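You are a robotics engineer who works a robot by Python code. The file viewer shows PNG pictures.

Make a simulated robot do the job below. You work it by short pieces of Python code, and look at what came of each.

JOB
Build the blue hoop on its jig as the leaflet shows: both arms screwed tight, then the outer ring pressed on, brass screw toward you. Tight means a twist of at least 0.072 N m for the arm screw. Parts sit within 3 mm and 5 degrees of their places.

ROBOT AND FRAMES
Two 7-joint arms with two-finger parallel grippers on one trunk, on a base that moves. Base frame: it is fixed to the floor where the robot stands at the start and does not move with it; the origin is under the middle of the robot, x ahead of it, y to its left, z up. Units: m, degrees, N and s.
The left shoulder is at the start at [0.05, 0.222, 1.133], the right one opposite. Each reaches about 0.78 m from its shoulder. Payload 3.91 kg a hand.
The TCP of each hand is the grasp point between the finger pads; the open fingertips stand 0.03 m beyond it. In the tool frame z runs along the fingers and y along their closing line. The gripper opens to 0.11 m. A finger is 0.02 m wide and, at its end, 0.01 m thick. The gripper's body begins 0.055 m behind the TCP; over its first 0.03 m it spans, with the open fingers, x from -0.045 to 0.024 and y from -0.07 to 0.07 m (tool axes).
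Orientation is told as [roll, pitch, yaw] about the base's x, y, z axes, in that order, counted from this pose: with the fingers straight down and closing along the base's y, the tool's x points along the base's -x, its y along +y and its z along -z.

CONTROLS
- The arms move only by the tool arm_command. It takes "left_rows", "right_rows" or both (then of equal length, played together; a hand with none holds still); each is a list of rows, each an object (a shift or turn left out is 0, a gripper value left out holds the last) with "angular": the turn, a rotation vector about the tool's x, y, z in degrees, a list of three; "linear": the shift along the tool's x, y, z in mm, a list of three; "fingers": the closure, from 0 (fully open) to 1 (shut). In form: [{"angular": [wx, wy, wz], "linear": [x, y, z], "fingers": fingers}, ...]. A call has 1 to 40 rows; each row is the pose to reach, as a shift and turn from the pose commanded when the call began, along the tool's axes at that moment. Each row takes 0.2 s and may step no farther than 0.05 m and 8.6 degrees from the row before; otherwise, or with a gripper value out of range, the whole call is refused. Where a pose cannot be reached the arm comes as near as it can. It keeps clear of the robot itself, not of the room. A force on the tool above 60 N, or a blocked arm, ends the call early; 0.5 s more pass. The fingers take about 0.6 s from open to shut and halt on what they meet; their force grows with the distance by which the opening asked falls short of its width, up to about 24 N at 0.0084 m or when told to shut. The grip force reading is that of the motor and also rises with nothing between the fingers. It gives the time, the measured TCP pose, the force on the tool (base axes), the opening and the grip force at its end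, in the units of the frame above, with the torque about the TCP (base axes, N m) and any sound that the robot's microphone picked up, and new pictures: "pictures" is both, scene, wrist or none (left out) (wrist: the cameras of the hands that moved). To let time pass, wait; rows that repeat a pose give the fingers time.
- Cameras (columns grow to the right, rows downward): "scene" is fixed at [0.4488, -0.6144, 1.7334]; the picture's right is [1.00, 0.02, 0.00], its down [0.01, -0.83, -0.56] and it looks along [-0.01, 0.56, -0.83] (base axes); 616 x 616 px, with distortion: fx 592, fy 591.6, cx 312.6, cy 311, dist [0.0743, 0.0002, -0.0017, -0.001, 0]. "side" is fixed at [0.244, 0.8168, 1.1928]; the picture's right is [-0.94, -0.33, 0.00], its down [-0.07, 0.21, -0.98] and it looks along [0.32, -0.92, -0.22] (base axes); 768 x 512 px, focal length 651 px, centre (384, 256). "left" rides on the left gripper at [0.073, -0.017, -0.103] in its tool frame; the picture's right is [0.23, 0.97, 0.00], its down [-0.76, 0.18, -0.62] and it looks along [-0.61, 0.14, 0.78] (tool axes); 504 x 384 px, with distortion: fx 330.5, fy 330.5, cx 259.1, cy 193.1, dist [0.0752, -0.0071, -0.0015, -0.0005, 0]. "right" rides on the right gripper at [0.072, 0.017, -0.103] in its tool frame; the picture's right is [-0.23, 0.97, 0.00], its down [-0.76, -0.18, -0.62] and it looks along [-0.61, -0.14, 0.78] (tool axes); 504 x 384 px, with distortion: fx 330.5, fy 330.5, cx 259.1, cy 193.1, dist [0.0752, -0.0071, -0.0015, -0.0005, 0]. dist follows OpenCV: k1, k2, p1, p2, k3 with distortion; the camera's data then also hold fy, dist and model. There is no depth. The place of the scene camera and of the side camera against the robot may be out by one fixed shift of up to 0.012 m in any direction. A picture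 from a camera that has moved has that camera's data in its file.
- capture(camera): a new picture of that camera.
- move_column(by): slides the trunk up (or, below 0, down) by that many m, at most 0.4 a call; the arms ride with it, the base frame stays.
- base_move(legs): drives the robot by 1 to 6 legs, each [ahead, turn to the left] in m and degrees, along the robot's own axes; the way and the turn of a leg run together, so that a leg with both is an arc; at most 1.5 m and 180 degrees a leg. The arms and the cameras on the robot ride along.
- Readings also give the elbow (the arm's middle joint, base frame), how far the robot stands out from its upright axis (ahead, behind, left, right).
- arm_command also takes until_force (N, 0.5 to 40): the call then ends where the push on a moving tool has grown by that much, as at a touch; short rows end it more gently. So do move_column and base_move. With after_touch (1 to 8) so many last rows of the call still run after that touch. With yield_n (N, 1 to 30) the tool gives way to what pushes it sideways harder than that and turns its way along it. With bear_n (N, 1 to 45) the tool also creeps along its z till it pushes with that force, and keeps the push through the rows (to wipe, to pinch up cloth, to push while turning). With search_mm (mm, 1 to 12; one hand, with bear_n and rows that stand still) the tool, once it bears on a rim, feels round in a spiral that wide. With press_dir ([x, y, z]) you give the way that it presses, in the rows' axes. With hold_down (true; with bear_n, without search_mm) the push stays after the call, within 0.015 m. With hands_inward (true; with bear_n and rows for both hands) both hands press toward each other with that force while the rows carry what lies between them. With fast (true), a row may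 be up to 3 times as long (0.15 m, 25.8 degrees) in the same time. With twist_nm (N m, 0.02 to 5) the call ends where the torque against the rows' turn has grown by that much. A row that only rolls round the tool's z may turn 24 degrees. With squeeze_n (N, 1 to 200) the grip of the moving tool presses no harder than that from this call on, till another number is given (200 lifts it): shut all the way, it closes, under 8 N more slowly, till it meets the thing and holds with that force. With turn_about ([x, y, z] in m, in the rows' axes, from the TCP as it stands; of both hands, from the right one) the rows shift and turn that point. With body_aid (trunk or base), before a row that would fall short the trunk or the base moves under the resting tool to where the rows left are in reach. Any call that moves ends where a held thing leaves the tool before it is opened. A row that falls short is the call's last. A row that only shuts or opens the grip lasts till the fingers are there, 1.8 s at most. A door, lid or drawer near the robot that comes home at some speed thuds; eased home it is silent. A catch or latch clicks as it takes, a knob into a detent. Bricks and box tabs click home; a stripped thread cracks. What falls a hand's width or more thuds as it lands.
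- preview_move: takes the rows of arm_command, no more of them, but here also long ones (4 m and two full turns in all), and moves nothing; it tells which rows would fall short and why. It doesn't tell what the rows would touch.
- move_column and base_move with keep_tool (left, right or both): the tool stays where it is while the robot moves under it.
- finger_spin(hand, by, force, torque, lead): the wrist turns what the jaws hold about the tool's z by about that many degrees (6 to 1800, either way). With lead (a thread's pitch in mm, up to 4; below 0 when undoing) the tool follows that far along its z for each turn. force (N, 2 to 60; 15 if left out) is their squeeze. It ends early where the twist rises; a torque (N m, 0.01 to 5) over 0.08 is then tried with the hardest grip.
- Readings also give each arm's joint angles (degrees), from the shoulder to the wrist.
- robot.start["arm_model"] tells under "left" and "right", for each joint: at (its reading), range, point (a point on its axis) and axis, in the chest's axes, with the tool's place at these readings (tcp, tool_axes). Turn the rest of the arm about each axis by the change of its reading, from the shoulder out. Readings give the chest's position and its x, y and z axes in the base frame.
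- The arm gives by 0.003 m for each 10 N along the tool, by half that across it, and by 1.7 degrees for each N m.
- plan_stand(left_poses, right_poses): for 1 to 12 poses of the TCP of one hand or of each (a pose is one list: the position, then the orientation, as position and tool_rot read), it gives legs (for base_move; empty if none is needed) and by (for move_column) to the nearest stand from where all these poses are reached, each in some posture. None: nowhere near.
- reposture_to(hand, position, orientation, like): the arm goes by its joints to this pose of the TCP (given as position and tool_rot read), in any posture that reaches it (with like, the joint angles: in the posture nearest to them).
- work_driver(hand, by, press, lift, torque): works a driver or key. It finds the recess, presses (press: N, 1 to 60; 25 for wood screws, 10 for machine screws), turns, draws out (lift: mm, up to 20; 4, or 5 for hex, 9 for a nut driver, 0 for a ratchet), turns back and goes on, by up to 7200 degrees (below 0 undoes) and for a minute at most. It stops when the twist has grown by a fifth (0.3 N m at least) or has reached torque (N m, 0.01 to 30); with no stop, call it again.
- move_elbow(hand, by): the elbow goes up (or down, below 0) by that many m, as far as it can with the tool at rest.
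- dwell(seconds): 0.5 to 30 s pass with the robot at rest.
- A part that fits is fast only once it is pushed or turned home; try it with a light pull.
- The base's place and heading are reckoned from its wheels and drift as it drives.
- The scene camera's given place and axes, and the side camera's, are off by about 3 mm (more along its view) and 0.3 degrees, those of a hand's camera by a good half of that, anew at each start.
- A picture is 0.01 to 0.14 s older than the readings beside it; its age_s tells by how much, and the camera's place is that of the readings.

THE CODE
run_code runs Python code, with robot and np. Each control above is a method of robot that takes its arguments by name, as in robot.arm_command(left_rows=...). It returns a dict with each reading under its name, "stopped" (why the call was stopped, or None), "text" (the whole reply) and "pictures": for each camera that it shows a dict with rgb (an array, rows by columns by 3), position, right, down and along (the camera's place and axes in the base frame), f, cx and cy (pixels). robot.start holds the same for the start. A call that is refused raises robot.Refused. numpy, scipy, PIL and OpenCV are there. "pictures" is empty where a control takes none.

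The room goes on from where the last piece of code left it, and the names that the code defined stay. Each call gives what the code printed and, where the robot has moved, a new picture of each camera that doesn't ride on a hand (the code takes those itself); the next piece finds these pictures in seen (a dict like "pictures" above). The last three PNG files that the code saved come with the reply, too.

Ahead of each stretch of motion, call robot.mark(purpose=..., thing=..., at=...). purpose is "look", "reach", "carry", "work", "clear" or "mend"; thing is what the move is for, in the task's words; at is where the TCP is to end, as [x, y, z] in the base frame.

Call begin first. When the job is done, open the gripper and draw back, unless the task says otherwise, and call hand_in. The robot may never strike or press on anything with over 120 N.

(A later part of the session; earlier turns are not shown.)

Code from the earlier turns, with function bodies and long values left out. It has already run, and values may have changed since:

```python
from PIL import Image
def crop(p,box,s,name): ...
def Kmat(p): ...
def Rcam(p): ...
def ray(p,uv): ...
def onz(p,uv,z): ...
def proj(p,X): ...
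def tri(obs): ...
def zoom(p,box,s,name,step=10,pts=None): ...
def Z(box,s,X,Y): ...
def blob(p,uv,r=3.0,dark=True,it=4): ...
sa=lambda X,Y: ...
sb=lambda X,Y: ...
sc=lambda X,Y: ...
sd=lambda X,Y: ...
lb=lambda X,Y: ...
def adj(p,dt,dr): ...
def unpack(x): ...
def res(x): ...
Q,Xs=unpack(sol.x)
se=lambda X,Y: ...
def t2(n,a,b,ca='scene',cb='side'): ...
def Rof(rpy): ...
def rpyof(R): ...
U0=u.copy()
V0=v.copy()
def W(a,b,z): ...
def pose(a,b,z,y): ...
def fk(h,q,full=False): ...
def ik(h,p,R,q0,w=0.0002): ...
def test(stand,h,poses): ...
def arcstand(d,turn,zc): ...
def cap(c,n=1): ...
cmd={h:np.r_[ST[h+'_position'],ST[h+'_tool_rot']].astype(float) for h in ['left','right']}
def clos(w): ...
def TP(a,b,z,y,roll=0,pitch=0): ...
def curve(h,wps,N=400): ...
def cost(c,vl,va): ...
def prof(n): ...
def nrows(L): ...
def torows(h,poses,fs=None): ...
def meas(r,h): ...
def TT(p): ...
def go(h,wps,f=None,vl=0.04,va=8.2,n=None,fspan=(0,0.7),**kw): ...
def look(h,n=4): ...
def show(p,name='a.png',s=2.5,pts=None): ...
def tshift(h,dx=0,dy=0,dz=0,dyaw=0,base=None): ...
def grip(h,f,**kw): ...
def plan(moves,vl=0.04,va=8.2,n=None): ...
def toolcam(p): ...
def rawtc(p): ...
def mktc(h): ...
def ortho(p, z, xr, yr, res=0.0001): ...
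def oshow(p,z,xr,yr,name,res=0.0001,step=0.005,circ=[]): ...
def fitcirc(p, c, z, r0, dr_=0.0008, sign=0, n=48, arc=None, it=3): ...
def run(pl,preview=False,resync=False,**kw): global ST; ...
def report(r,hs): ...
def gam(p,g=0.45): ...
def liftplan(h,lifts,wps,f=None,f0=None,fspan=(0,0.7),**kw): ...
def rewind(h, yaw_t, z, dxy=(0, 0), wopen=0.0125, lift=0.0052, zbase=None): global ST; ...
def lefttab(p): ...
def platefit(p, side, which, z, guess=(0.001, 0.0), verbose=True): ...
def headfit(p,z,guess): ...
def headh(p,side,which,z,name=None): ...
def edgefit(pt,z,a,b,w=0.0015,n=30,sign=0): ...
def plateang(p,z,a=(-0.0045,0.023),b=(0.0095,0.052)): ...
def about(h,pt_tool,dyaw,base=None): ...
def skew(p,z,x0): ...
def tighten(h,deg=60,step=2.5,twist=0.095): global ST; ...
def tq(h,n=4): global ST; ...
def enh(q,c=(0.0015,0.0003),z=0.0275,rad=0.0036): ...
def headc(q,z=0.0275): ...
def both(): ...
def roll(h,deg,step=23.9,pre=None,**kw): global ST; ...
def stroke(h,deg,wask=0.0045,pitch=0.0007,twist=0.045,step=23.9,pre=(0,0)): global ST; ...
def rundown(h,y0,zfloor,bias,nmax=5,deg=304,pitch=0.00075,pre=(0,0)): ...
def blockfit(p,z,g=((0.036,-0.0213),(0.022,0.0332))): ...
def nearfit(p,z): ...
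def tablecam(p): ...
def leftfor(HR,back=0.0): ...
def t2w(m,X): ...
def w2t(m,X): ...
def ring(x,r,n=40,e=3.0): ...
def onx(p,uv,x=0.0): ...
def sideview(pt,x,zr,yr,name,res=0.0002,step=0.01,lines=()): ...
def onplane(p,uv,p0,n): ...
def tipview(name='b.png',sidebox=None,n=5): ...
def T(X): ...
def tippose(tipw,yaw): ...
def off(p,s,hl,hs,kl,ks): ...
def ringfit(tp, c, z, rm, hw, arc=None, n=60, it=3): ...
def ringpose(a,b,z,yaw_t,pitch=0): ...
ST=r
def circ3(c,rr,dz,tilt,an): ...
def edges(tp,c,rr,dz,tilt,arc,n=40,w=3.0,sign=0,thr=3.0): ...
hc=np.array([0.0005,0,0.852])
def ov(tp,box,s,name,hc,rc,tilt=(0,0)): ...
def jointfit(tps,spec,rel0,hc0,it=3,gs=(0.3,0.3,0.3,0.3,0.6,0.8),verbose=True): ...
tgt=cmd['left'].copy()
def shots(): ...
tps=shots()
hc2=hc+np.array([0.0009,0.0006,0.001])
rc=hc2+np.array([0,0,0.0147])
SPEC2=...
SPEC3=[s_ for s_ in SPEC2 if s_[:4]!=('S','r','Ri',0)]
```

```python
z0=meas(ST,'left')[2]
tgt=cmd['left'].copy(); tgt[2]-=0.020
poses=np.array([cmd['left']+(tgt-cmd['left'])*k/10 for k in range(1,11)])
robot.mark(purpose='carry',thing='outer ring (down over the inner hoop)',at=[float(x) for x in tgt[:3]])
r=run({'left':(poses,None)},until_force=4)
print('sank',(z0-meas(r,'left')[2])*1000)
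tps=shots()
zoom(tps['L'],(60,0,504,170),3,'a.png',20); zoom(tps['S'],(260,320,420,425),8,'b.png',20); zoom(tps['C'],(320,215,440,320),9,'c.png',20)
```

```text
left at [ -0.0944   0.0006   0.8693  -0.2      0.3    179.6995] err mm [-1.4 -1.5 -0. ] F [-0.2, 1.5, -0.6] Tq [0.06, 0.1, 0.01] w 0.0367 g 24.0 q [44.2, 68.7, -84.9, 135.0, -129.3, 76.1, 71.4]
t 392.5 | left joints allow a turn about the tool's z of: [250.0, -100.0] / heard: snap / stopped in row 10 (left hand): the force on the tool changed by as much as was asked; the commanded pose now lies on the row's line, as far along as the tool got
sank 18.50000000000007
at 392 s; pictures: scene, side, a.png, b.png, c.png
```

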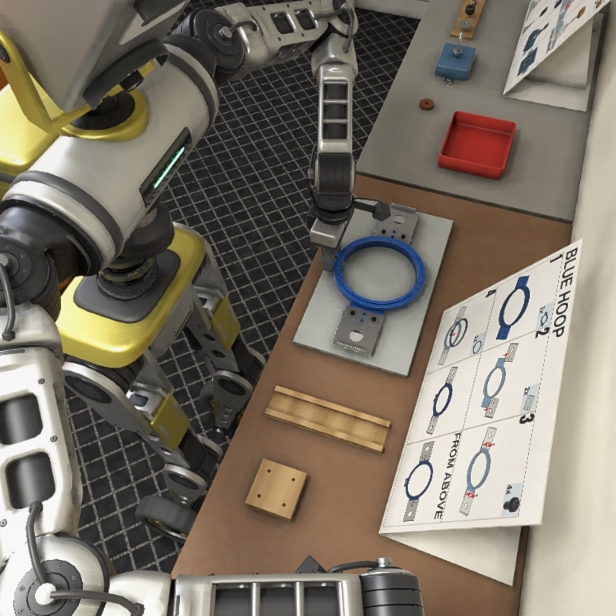

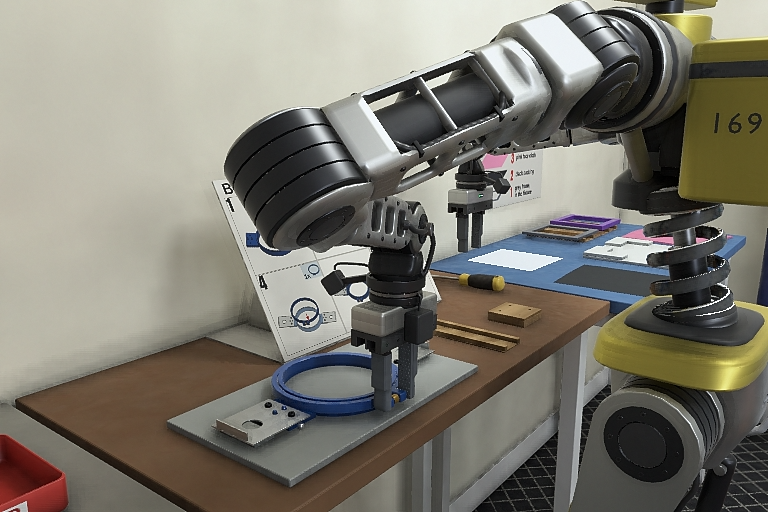

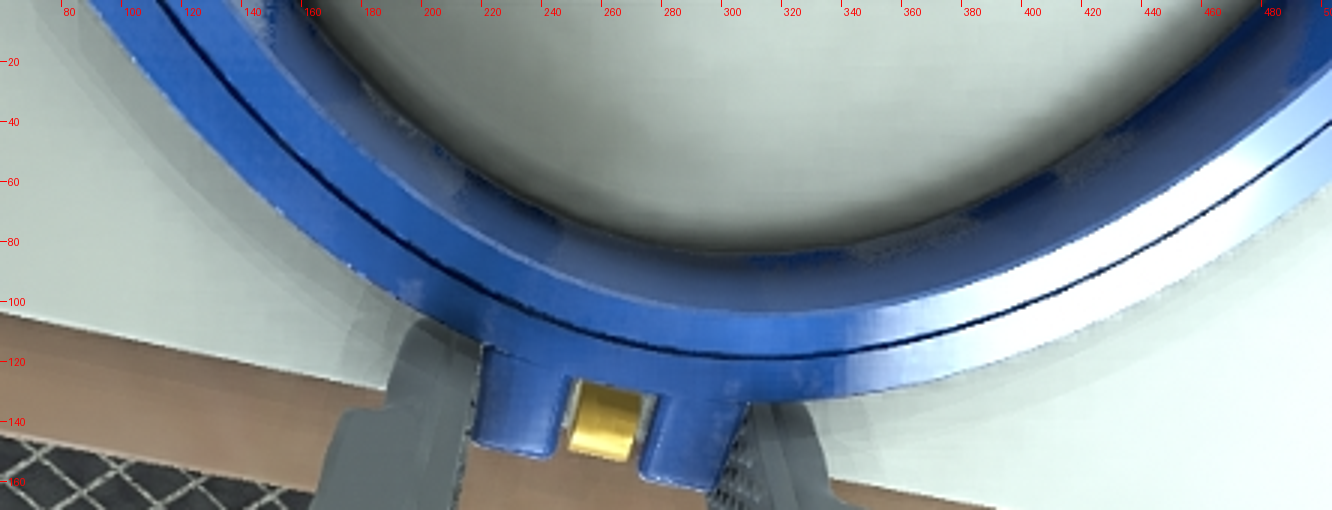

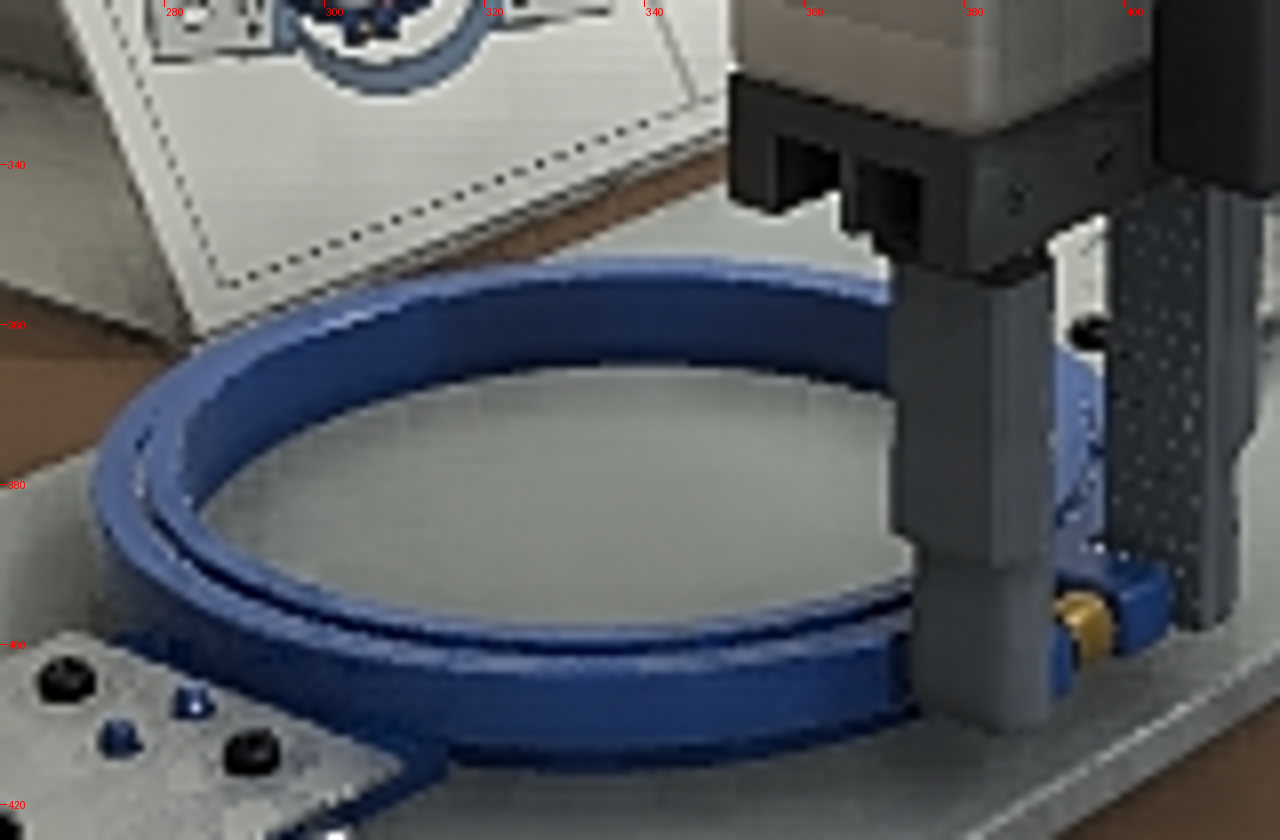

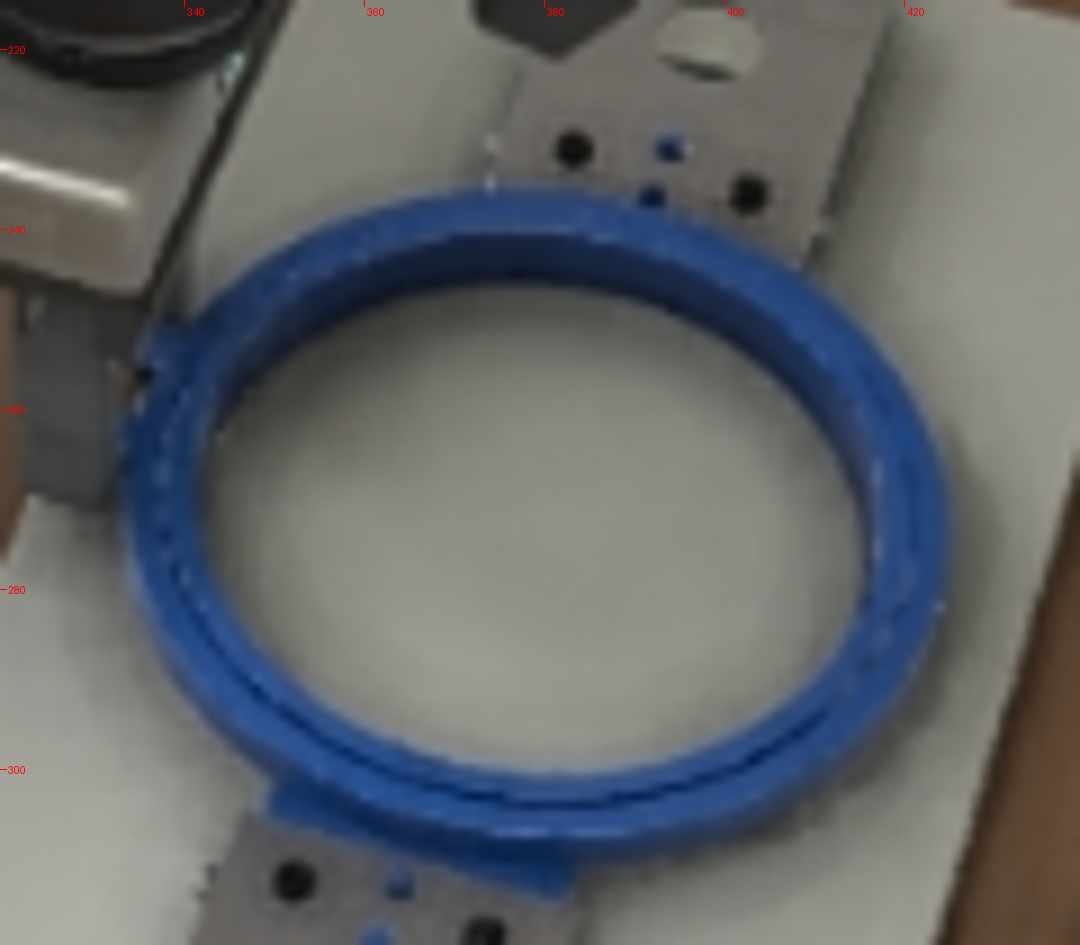

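```python
seat=cmd['left'].copy(); tps0=tps
poses=np.array([seat+[0,0,0.001*k,0,0,0] for k in (1,2,3,3.5,3.5,3.5)])
robot.mark(purpose='work',thing='outer ring (light pull to check the fit)',at=[float(x) for x in poses[-1][:3]])
r=run({'left':(poses,None)},until_force=4)
print({k:v for k,v in r.items() if 'mean' in k})
tps=shots()
def pair(k,box,s,name):
    a=zoom(tps0[k],box,s,None,20); b=zoom(tps[k],box,s,None,20); im=Image.new('RGB',(a.width,a.height*2)); im.paste(a,(0,0)); im.paste(b,(0,a.height)); im.save(name)
pair('L',(60,0,504,170),2.6,'a.png'); pair('S',(210,345,440,445),5.5,'b.png')
```

```text
left at [ -0.0939   0.0011   0.873   -0.2      0.2    179.7995] err mm [-0.8 -1.2  0.2] F [-0.5, 0.2, -2.5] Tq [0.04, 0.23, 0.05] w 0.0367 g 23.6 q [44.5, 68.7, -84.6, 135.3, -128.6, 76.6, 71.4]
t 393.8 | left joints allow a turn about the tool's z of: [250.0, -100.0]
{'left_mean force': [0.0, -0.03, -2.69], 'right_mean force': [0.68, -0.22, 0.07]}
at 394 s; pictures: scene, side, a.png, b.png
```

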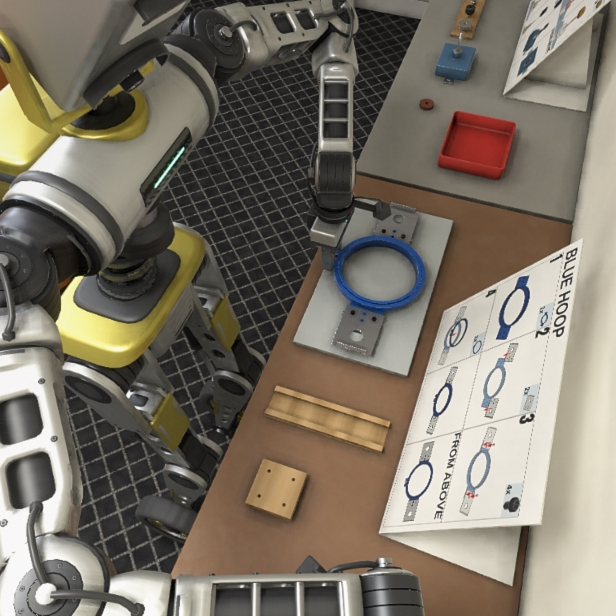

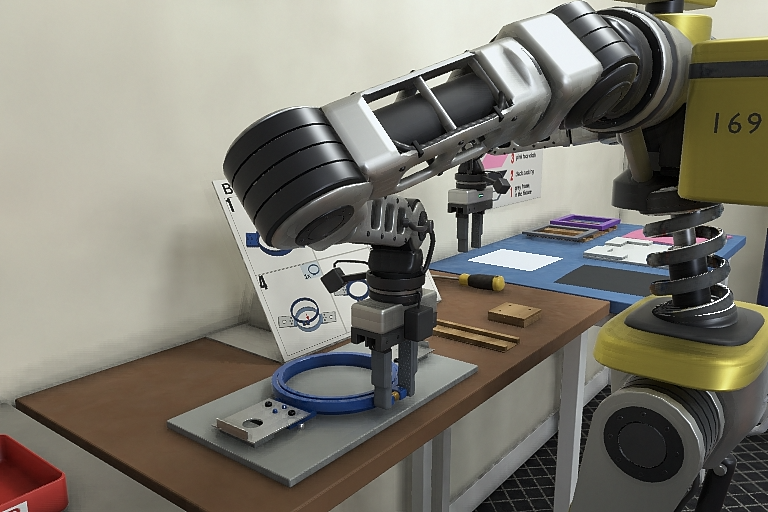

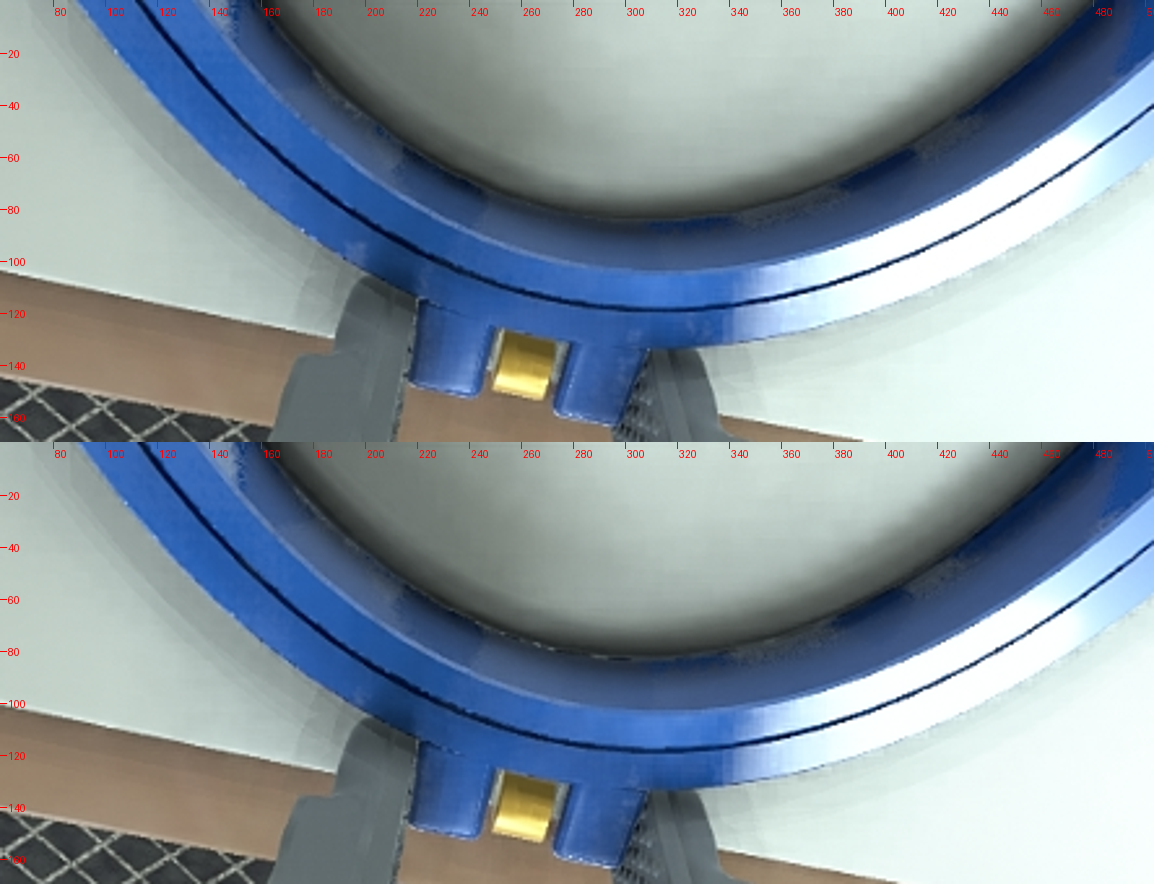

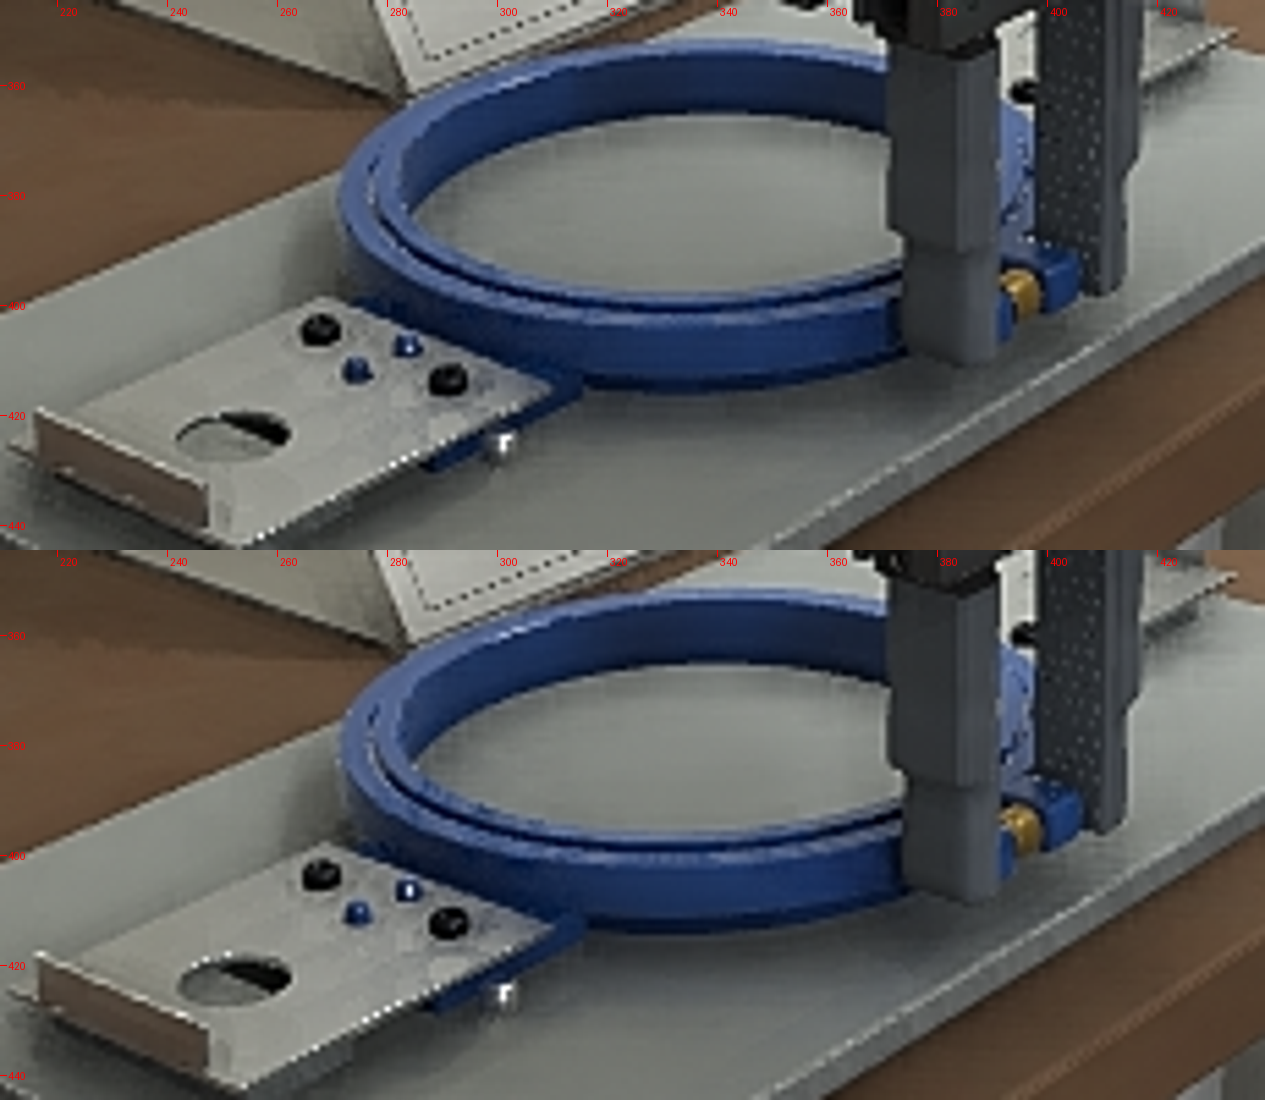

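```python
poses=np.array([seat+[0,0,z,0,0,0] for z in (0.0022,0.0008,-0.0003)])
robot.mark(purpose='work',thing='outer ring (set the hoop back home on its jig)',at=[float(x) for x in poses[-1][:3]])
r=run({'left':(poses,None)})
c=cmd['left'].copy(); fo=clos(0.058)
w1=c.copy(); w1[2]+=0.045
end=TP(-0.06,0.15,0.985,180)
poses,_=plan({'left':dict(wps=[w1,TP(-0.088,0.04,0.935,180),end])},vl=0.035)['left']
pl={'left':(np.vstack([c,poses]),np.full(len(poses)+1,fo))}
for a in pl['left'][0]: print(np.round(TT(a),3))
pr=run(pl,preview=True)
if 'every row is in reach' in pr['text'] and abs(r['left_force'][2])<4:
    robot.mark(purpose='clear',thing='outer ring (let go and draw back)',at=[float(x) for x in end[:3]])
    r=run(pl)
    tps=shots()
    zoom(tps['S'],(205,325,445,450),5.5,'b.png',20); zoom(tps['C'],(300,190,455,375),6,'c.png',20); show(tps['L'],'a.png',2)
```

```text
left at [ -0.0943   0.0014   0.8706  -0.2      0.8    179.7995] err mm [-1.  -0.8  1.6] F [-1.5, 2.0, -0.5] Tq [-0.04, -0.13, 0.05] w 0.0367 g 23.4 q [44.0, 68.8, -84.8, 135.4, -130.0, 76.1, 71.7]
t 394.6 | left joints allow a turn about the tool's z of: [250.0, -100.0]
[ -0.094   0.003   0.869   0.      0.    180.   ]
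[ -0.094   0.003   0.881   0.      0.    180.   ]
[ -0.093   0.008   0.908   0.      0.    180.   ]
[ -0.089   0.032   0.93    0.      0.    180.   ]
[ -0.082   0.061   0.944   0.      0.    180.   ]
[ -0.075   0.091   0.958   0.      0.    180.   ]
[ -0.068   0.12    0.971   0.      0.    180.   ]
[ -0.062   0.142   0.981   0.      0.    180.   ]
[ -0.06    0.15    0.985   0.      0.    180.   ]
9 rows; every row is in reach
left at [ -0.0588   0.1498   0.985   -0.1      0.4    179.6995] err mm [ 1.1 -0.6  0. ] F [0.2, 0.1, 0.9] Tq [0.01, 0.0, -0.01] w 0.0581 g 0.1 q [54.8, 98.5, -70.2, 129.5, -96.1, 74.9, 33.5]
t 397.1 | left joints allow a turn about the tool's z of: [200.0, -130.0]
at 397 s; pictures: scene, side, b.png, c.png, a.png
```

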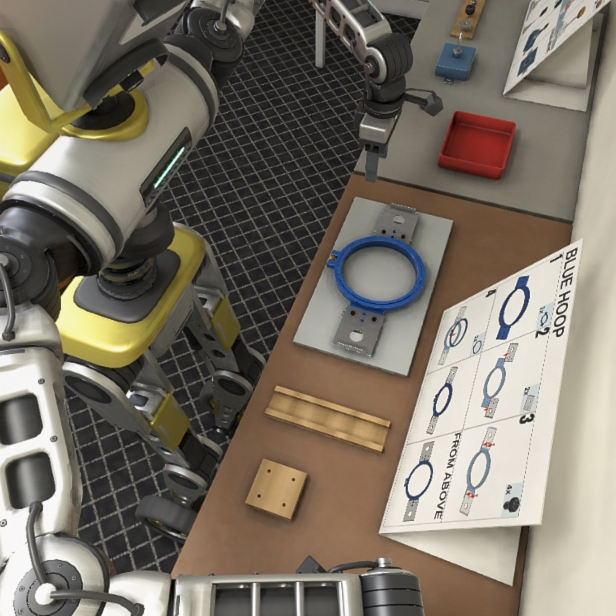

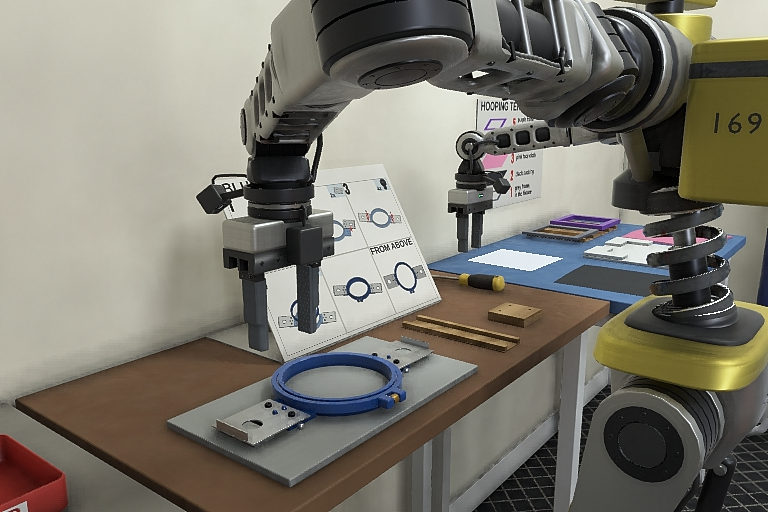

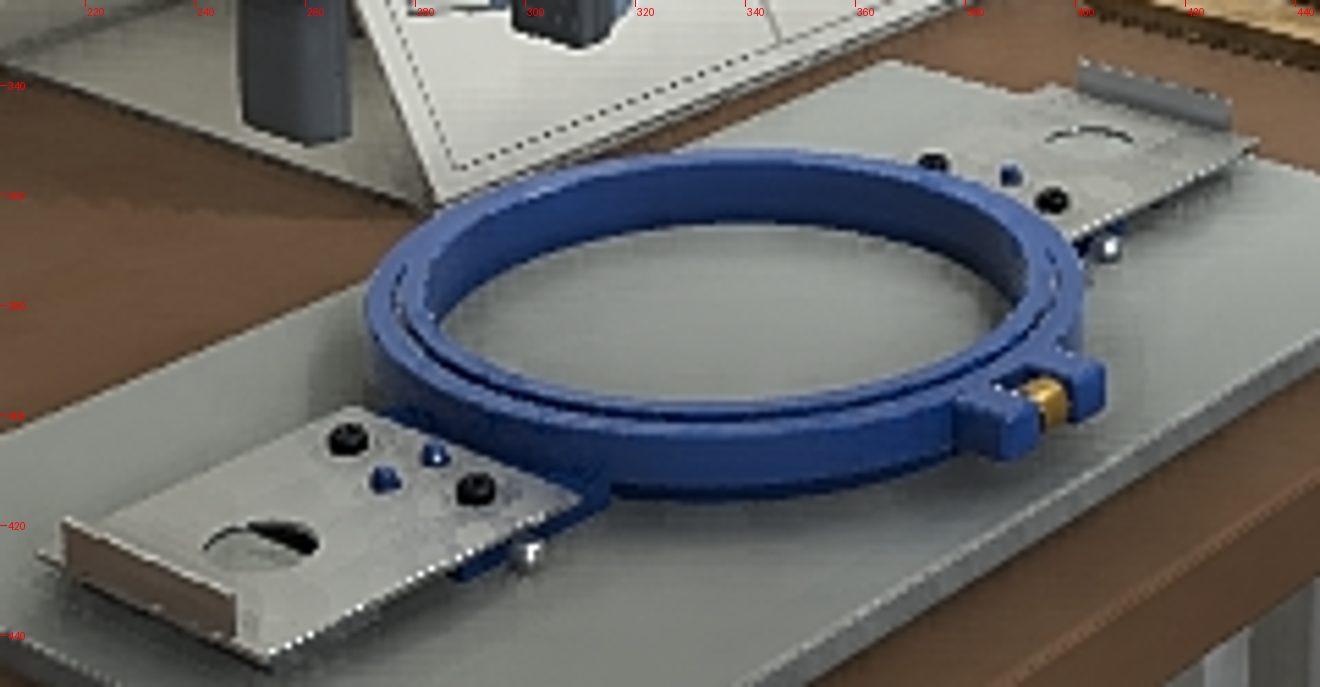

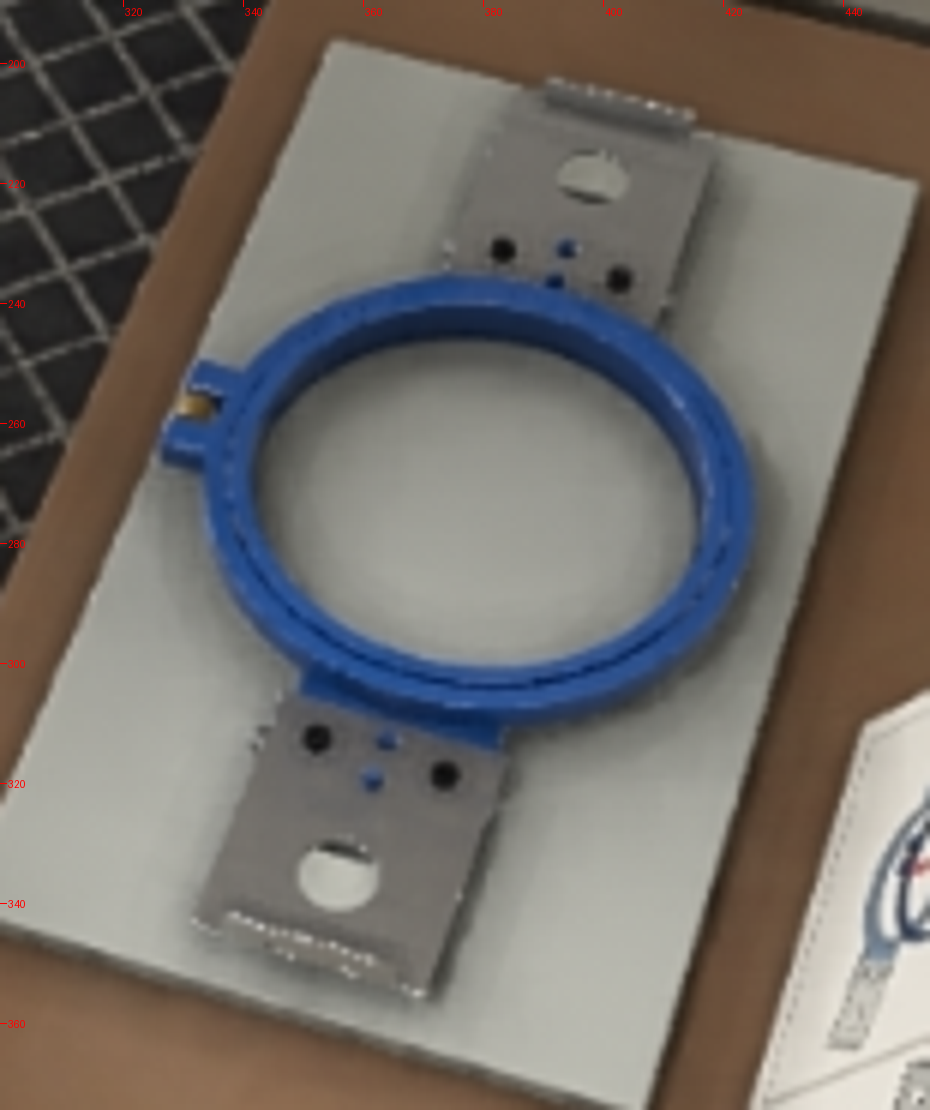

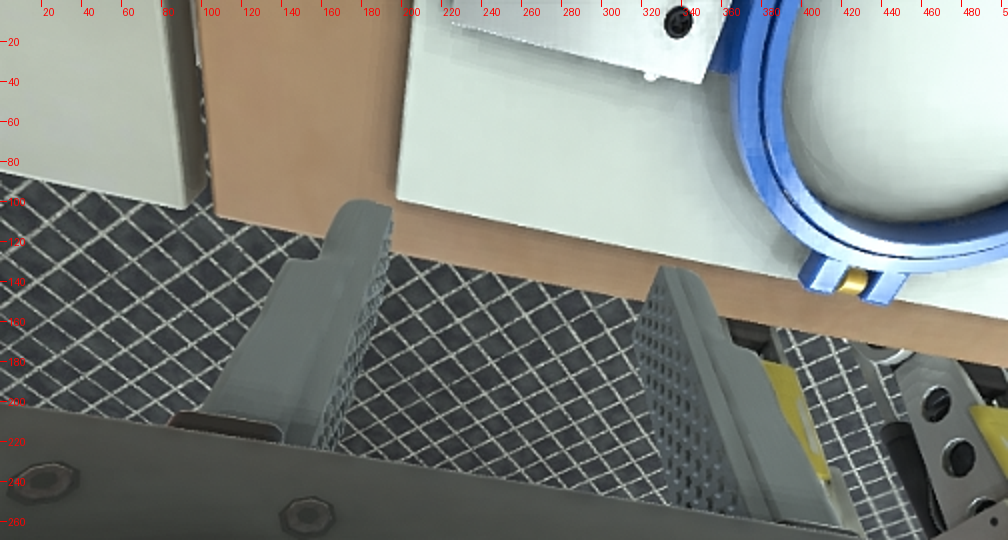

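```python
tC=tps['C']
oshow(tC,0.840,(-0.115,0.10),(-0.20,0.20),None,res=0.0003,step=0.02).save('oa.png')
ang=lambda a,b: np.degrees(np.arctan2(b[0]-a[0],b[1]-a[1]))
S=[onz(tC,uv,0.8425) for uv in ((383.3,231.1),(402.6,235.9),(352.3,312.4),(373.5,318.6))]
Hl=onz(tC,(398.3,218.6),0.8395); Hr=onz(tC,(355.9,335.3),0.8395)
ml=(S[0]+S[1])/2; mr=(S[2]+S[3])/2
print('screws',np.round(np.array(S)*1000,1)); print('axis',ang(mr,ml),'left plate',ang(ml,Hl),'right plate',ang(Hr,mr))
lug=onz(tC,(332.2,257.0),0.846); cen=(ml+mr)/2; print('lug',lug,cen,'dir',np.degrees(np.arctan2(lug[1]-cen[1],-(lug[0]-cen[0]))))
s0=robot.start['pictures']
for k,nm,box,sc in (('side','b.png',(0,170,768,512),1.5),):
    a=Image.fromarray(s0[k]['rgb']).crop(box); b=Image.fromarray(tps['S']['rgb']).crop(box)
    im=Image.new('RGB',(a.width,a.height*2)); im.paste(a,(0,0)); im.paste(b,(0,a.height)); im.resize((int(im.width*sc),int(im.height*sc)),Image.BICUBIC).save(nm)
a=Image.fromarray(s0['scene']['rgb']); b=Image.fromarray(tC['rgb']); im=Image.new('RGB',(1232,616)); im.paste(a,(0,0)); im.paste(b,(616,0)); im.save('c.png')
```

```text
screws [[ -20.   101.8  842.5]
 [  19.2  102.5  842.5]
 [ -18.5 -104.9  842.5]
 [  21.2 -104.8  842.5]]
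axis -0.4888948238321949 left plate -1.1838727025928835 right plate -0.6251328355797096
lug [-0.0933  0.0019  0.846 ] [ 0.0005 -0.0014  0.8425] dir 2.0324224654994354
at 397 s; pictures: oa.png, b.png, c.png
```

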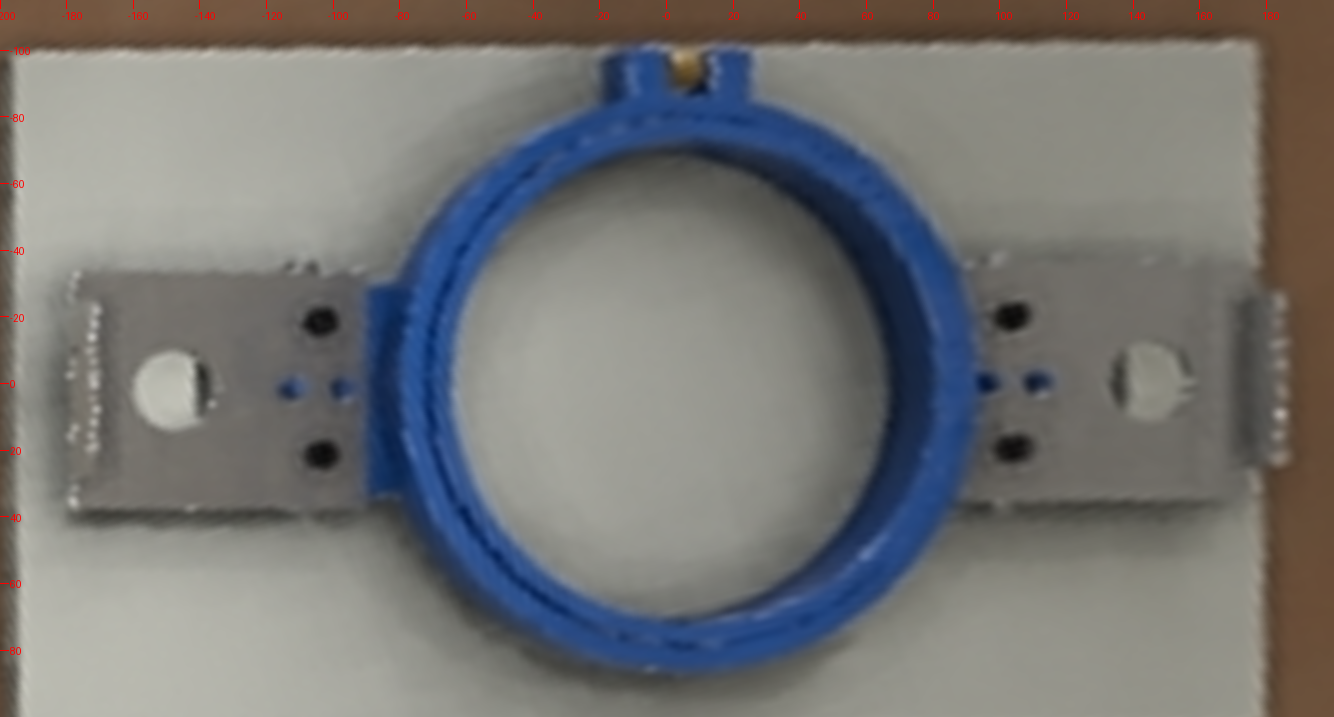

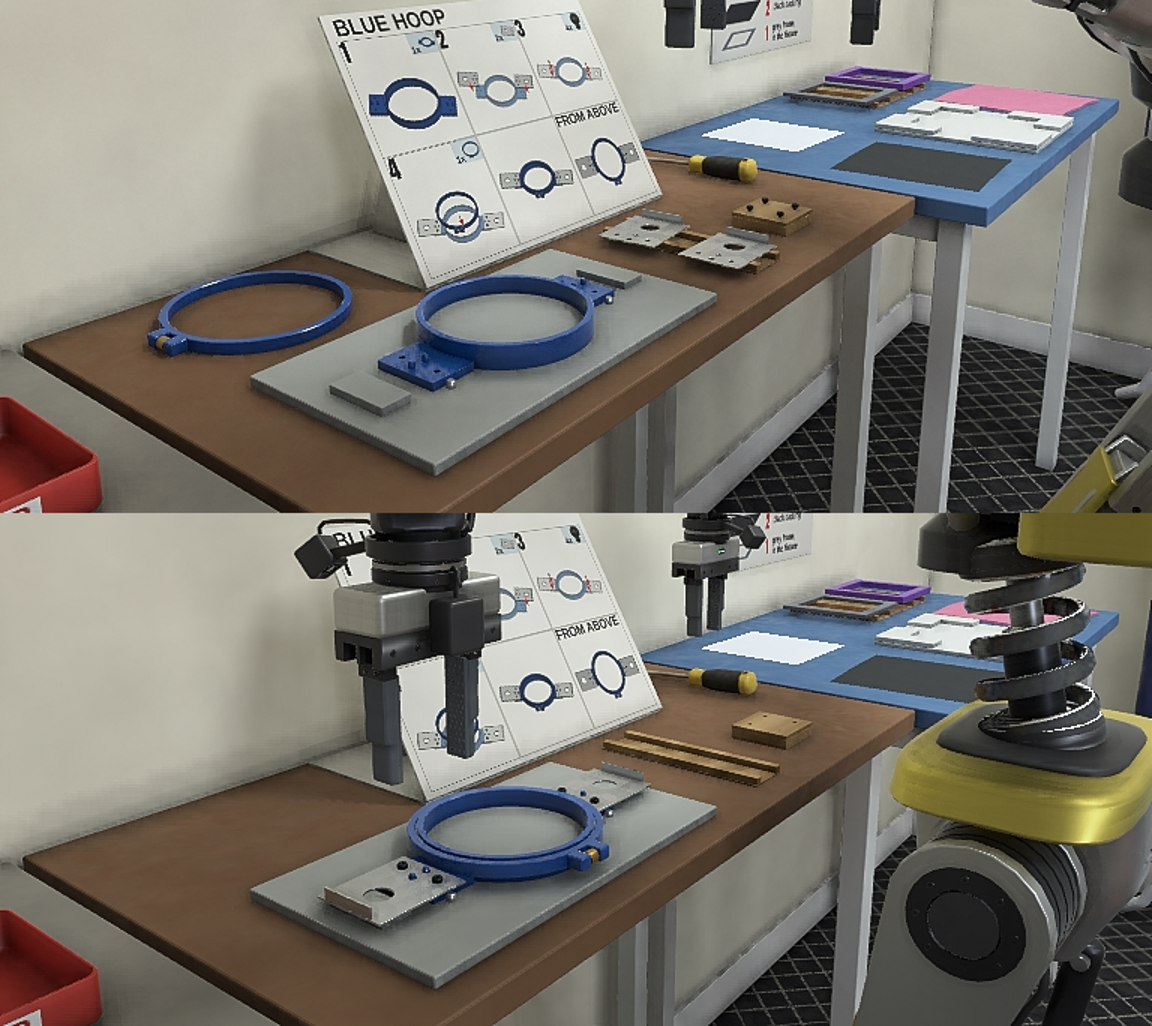

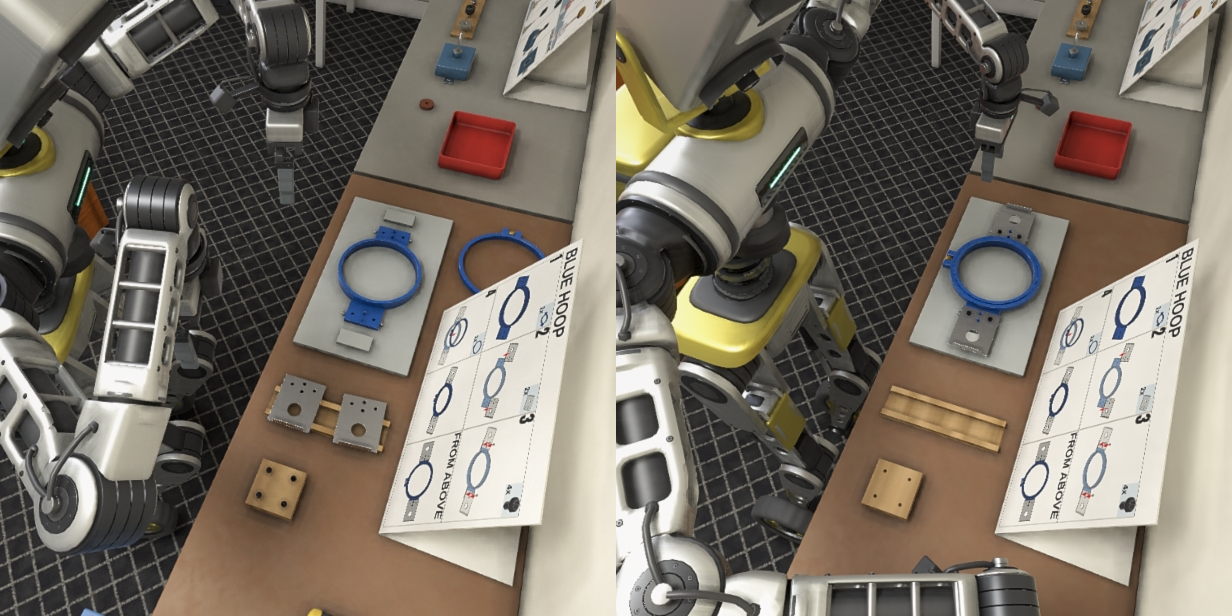

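Request:
hand_in()

```text
Handed in.
```

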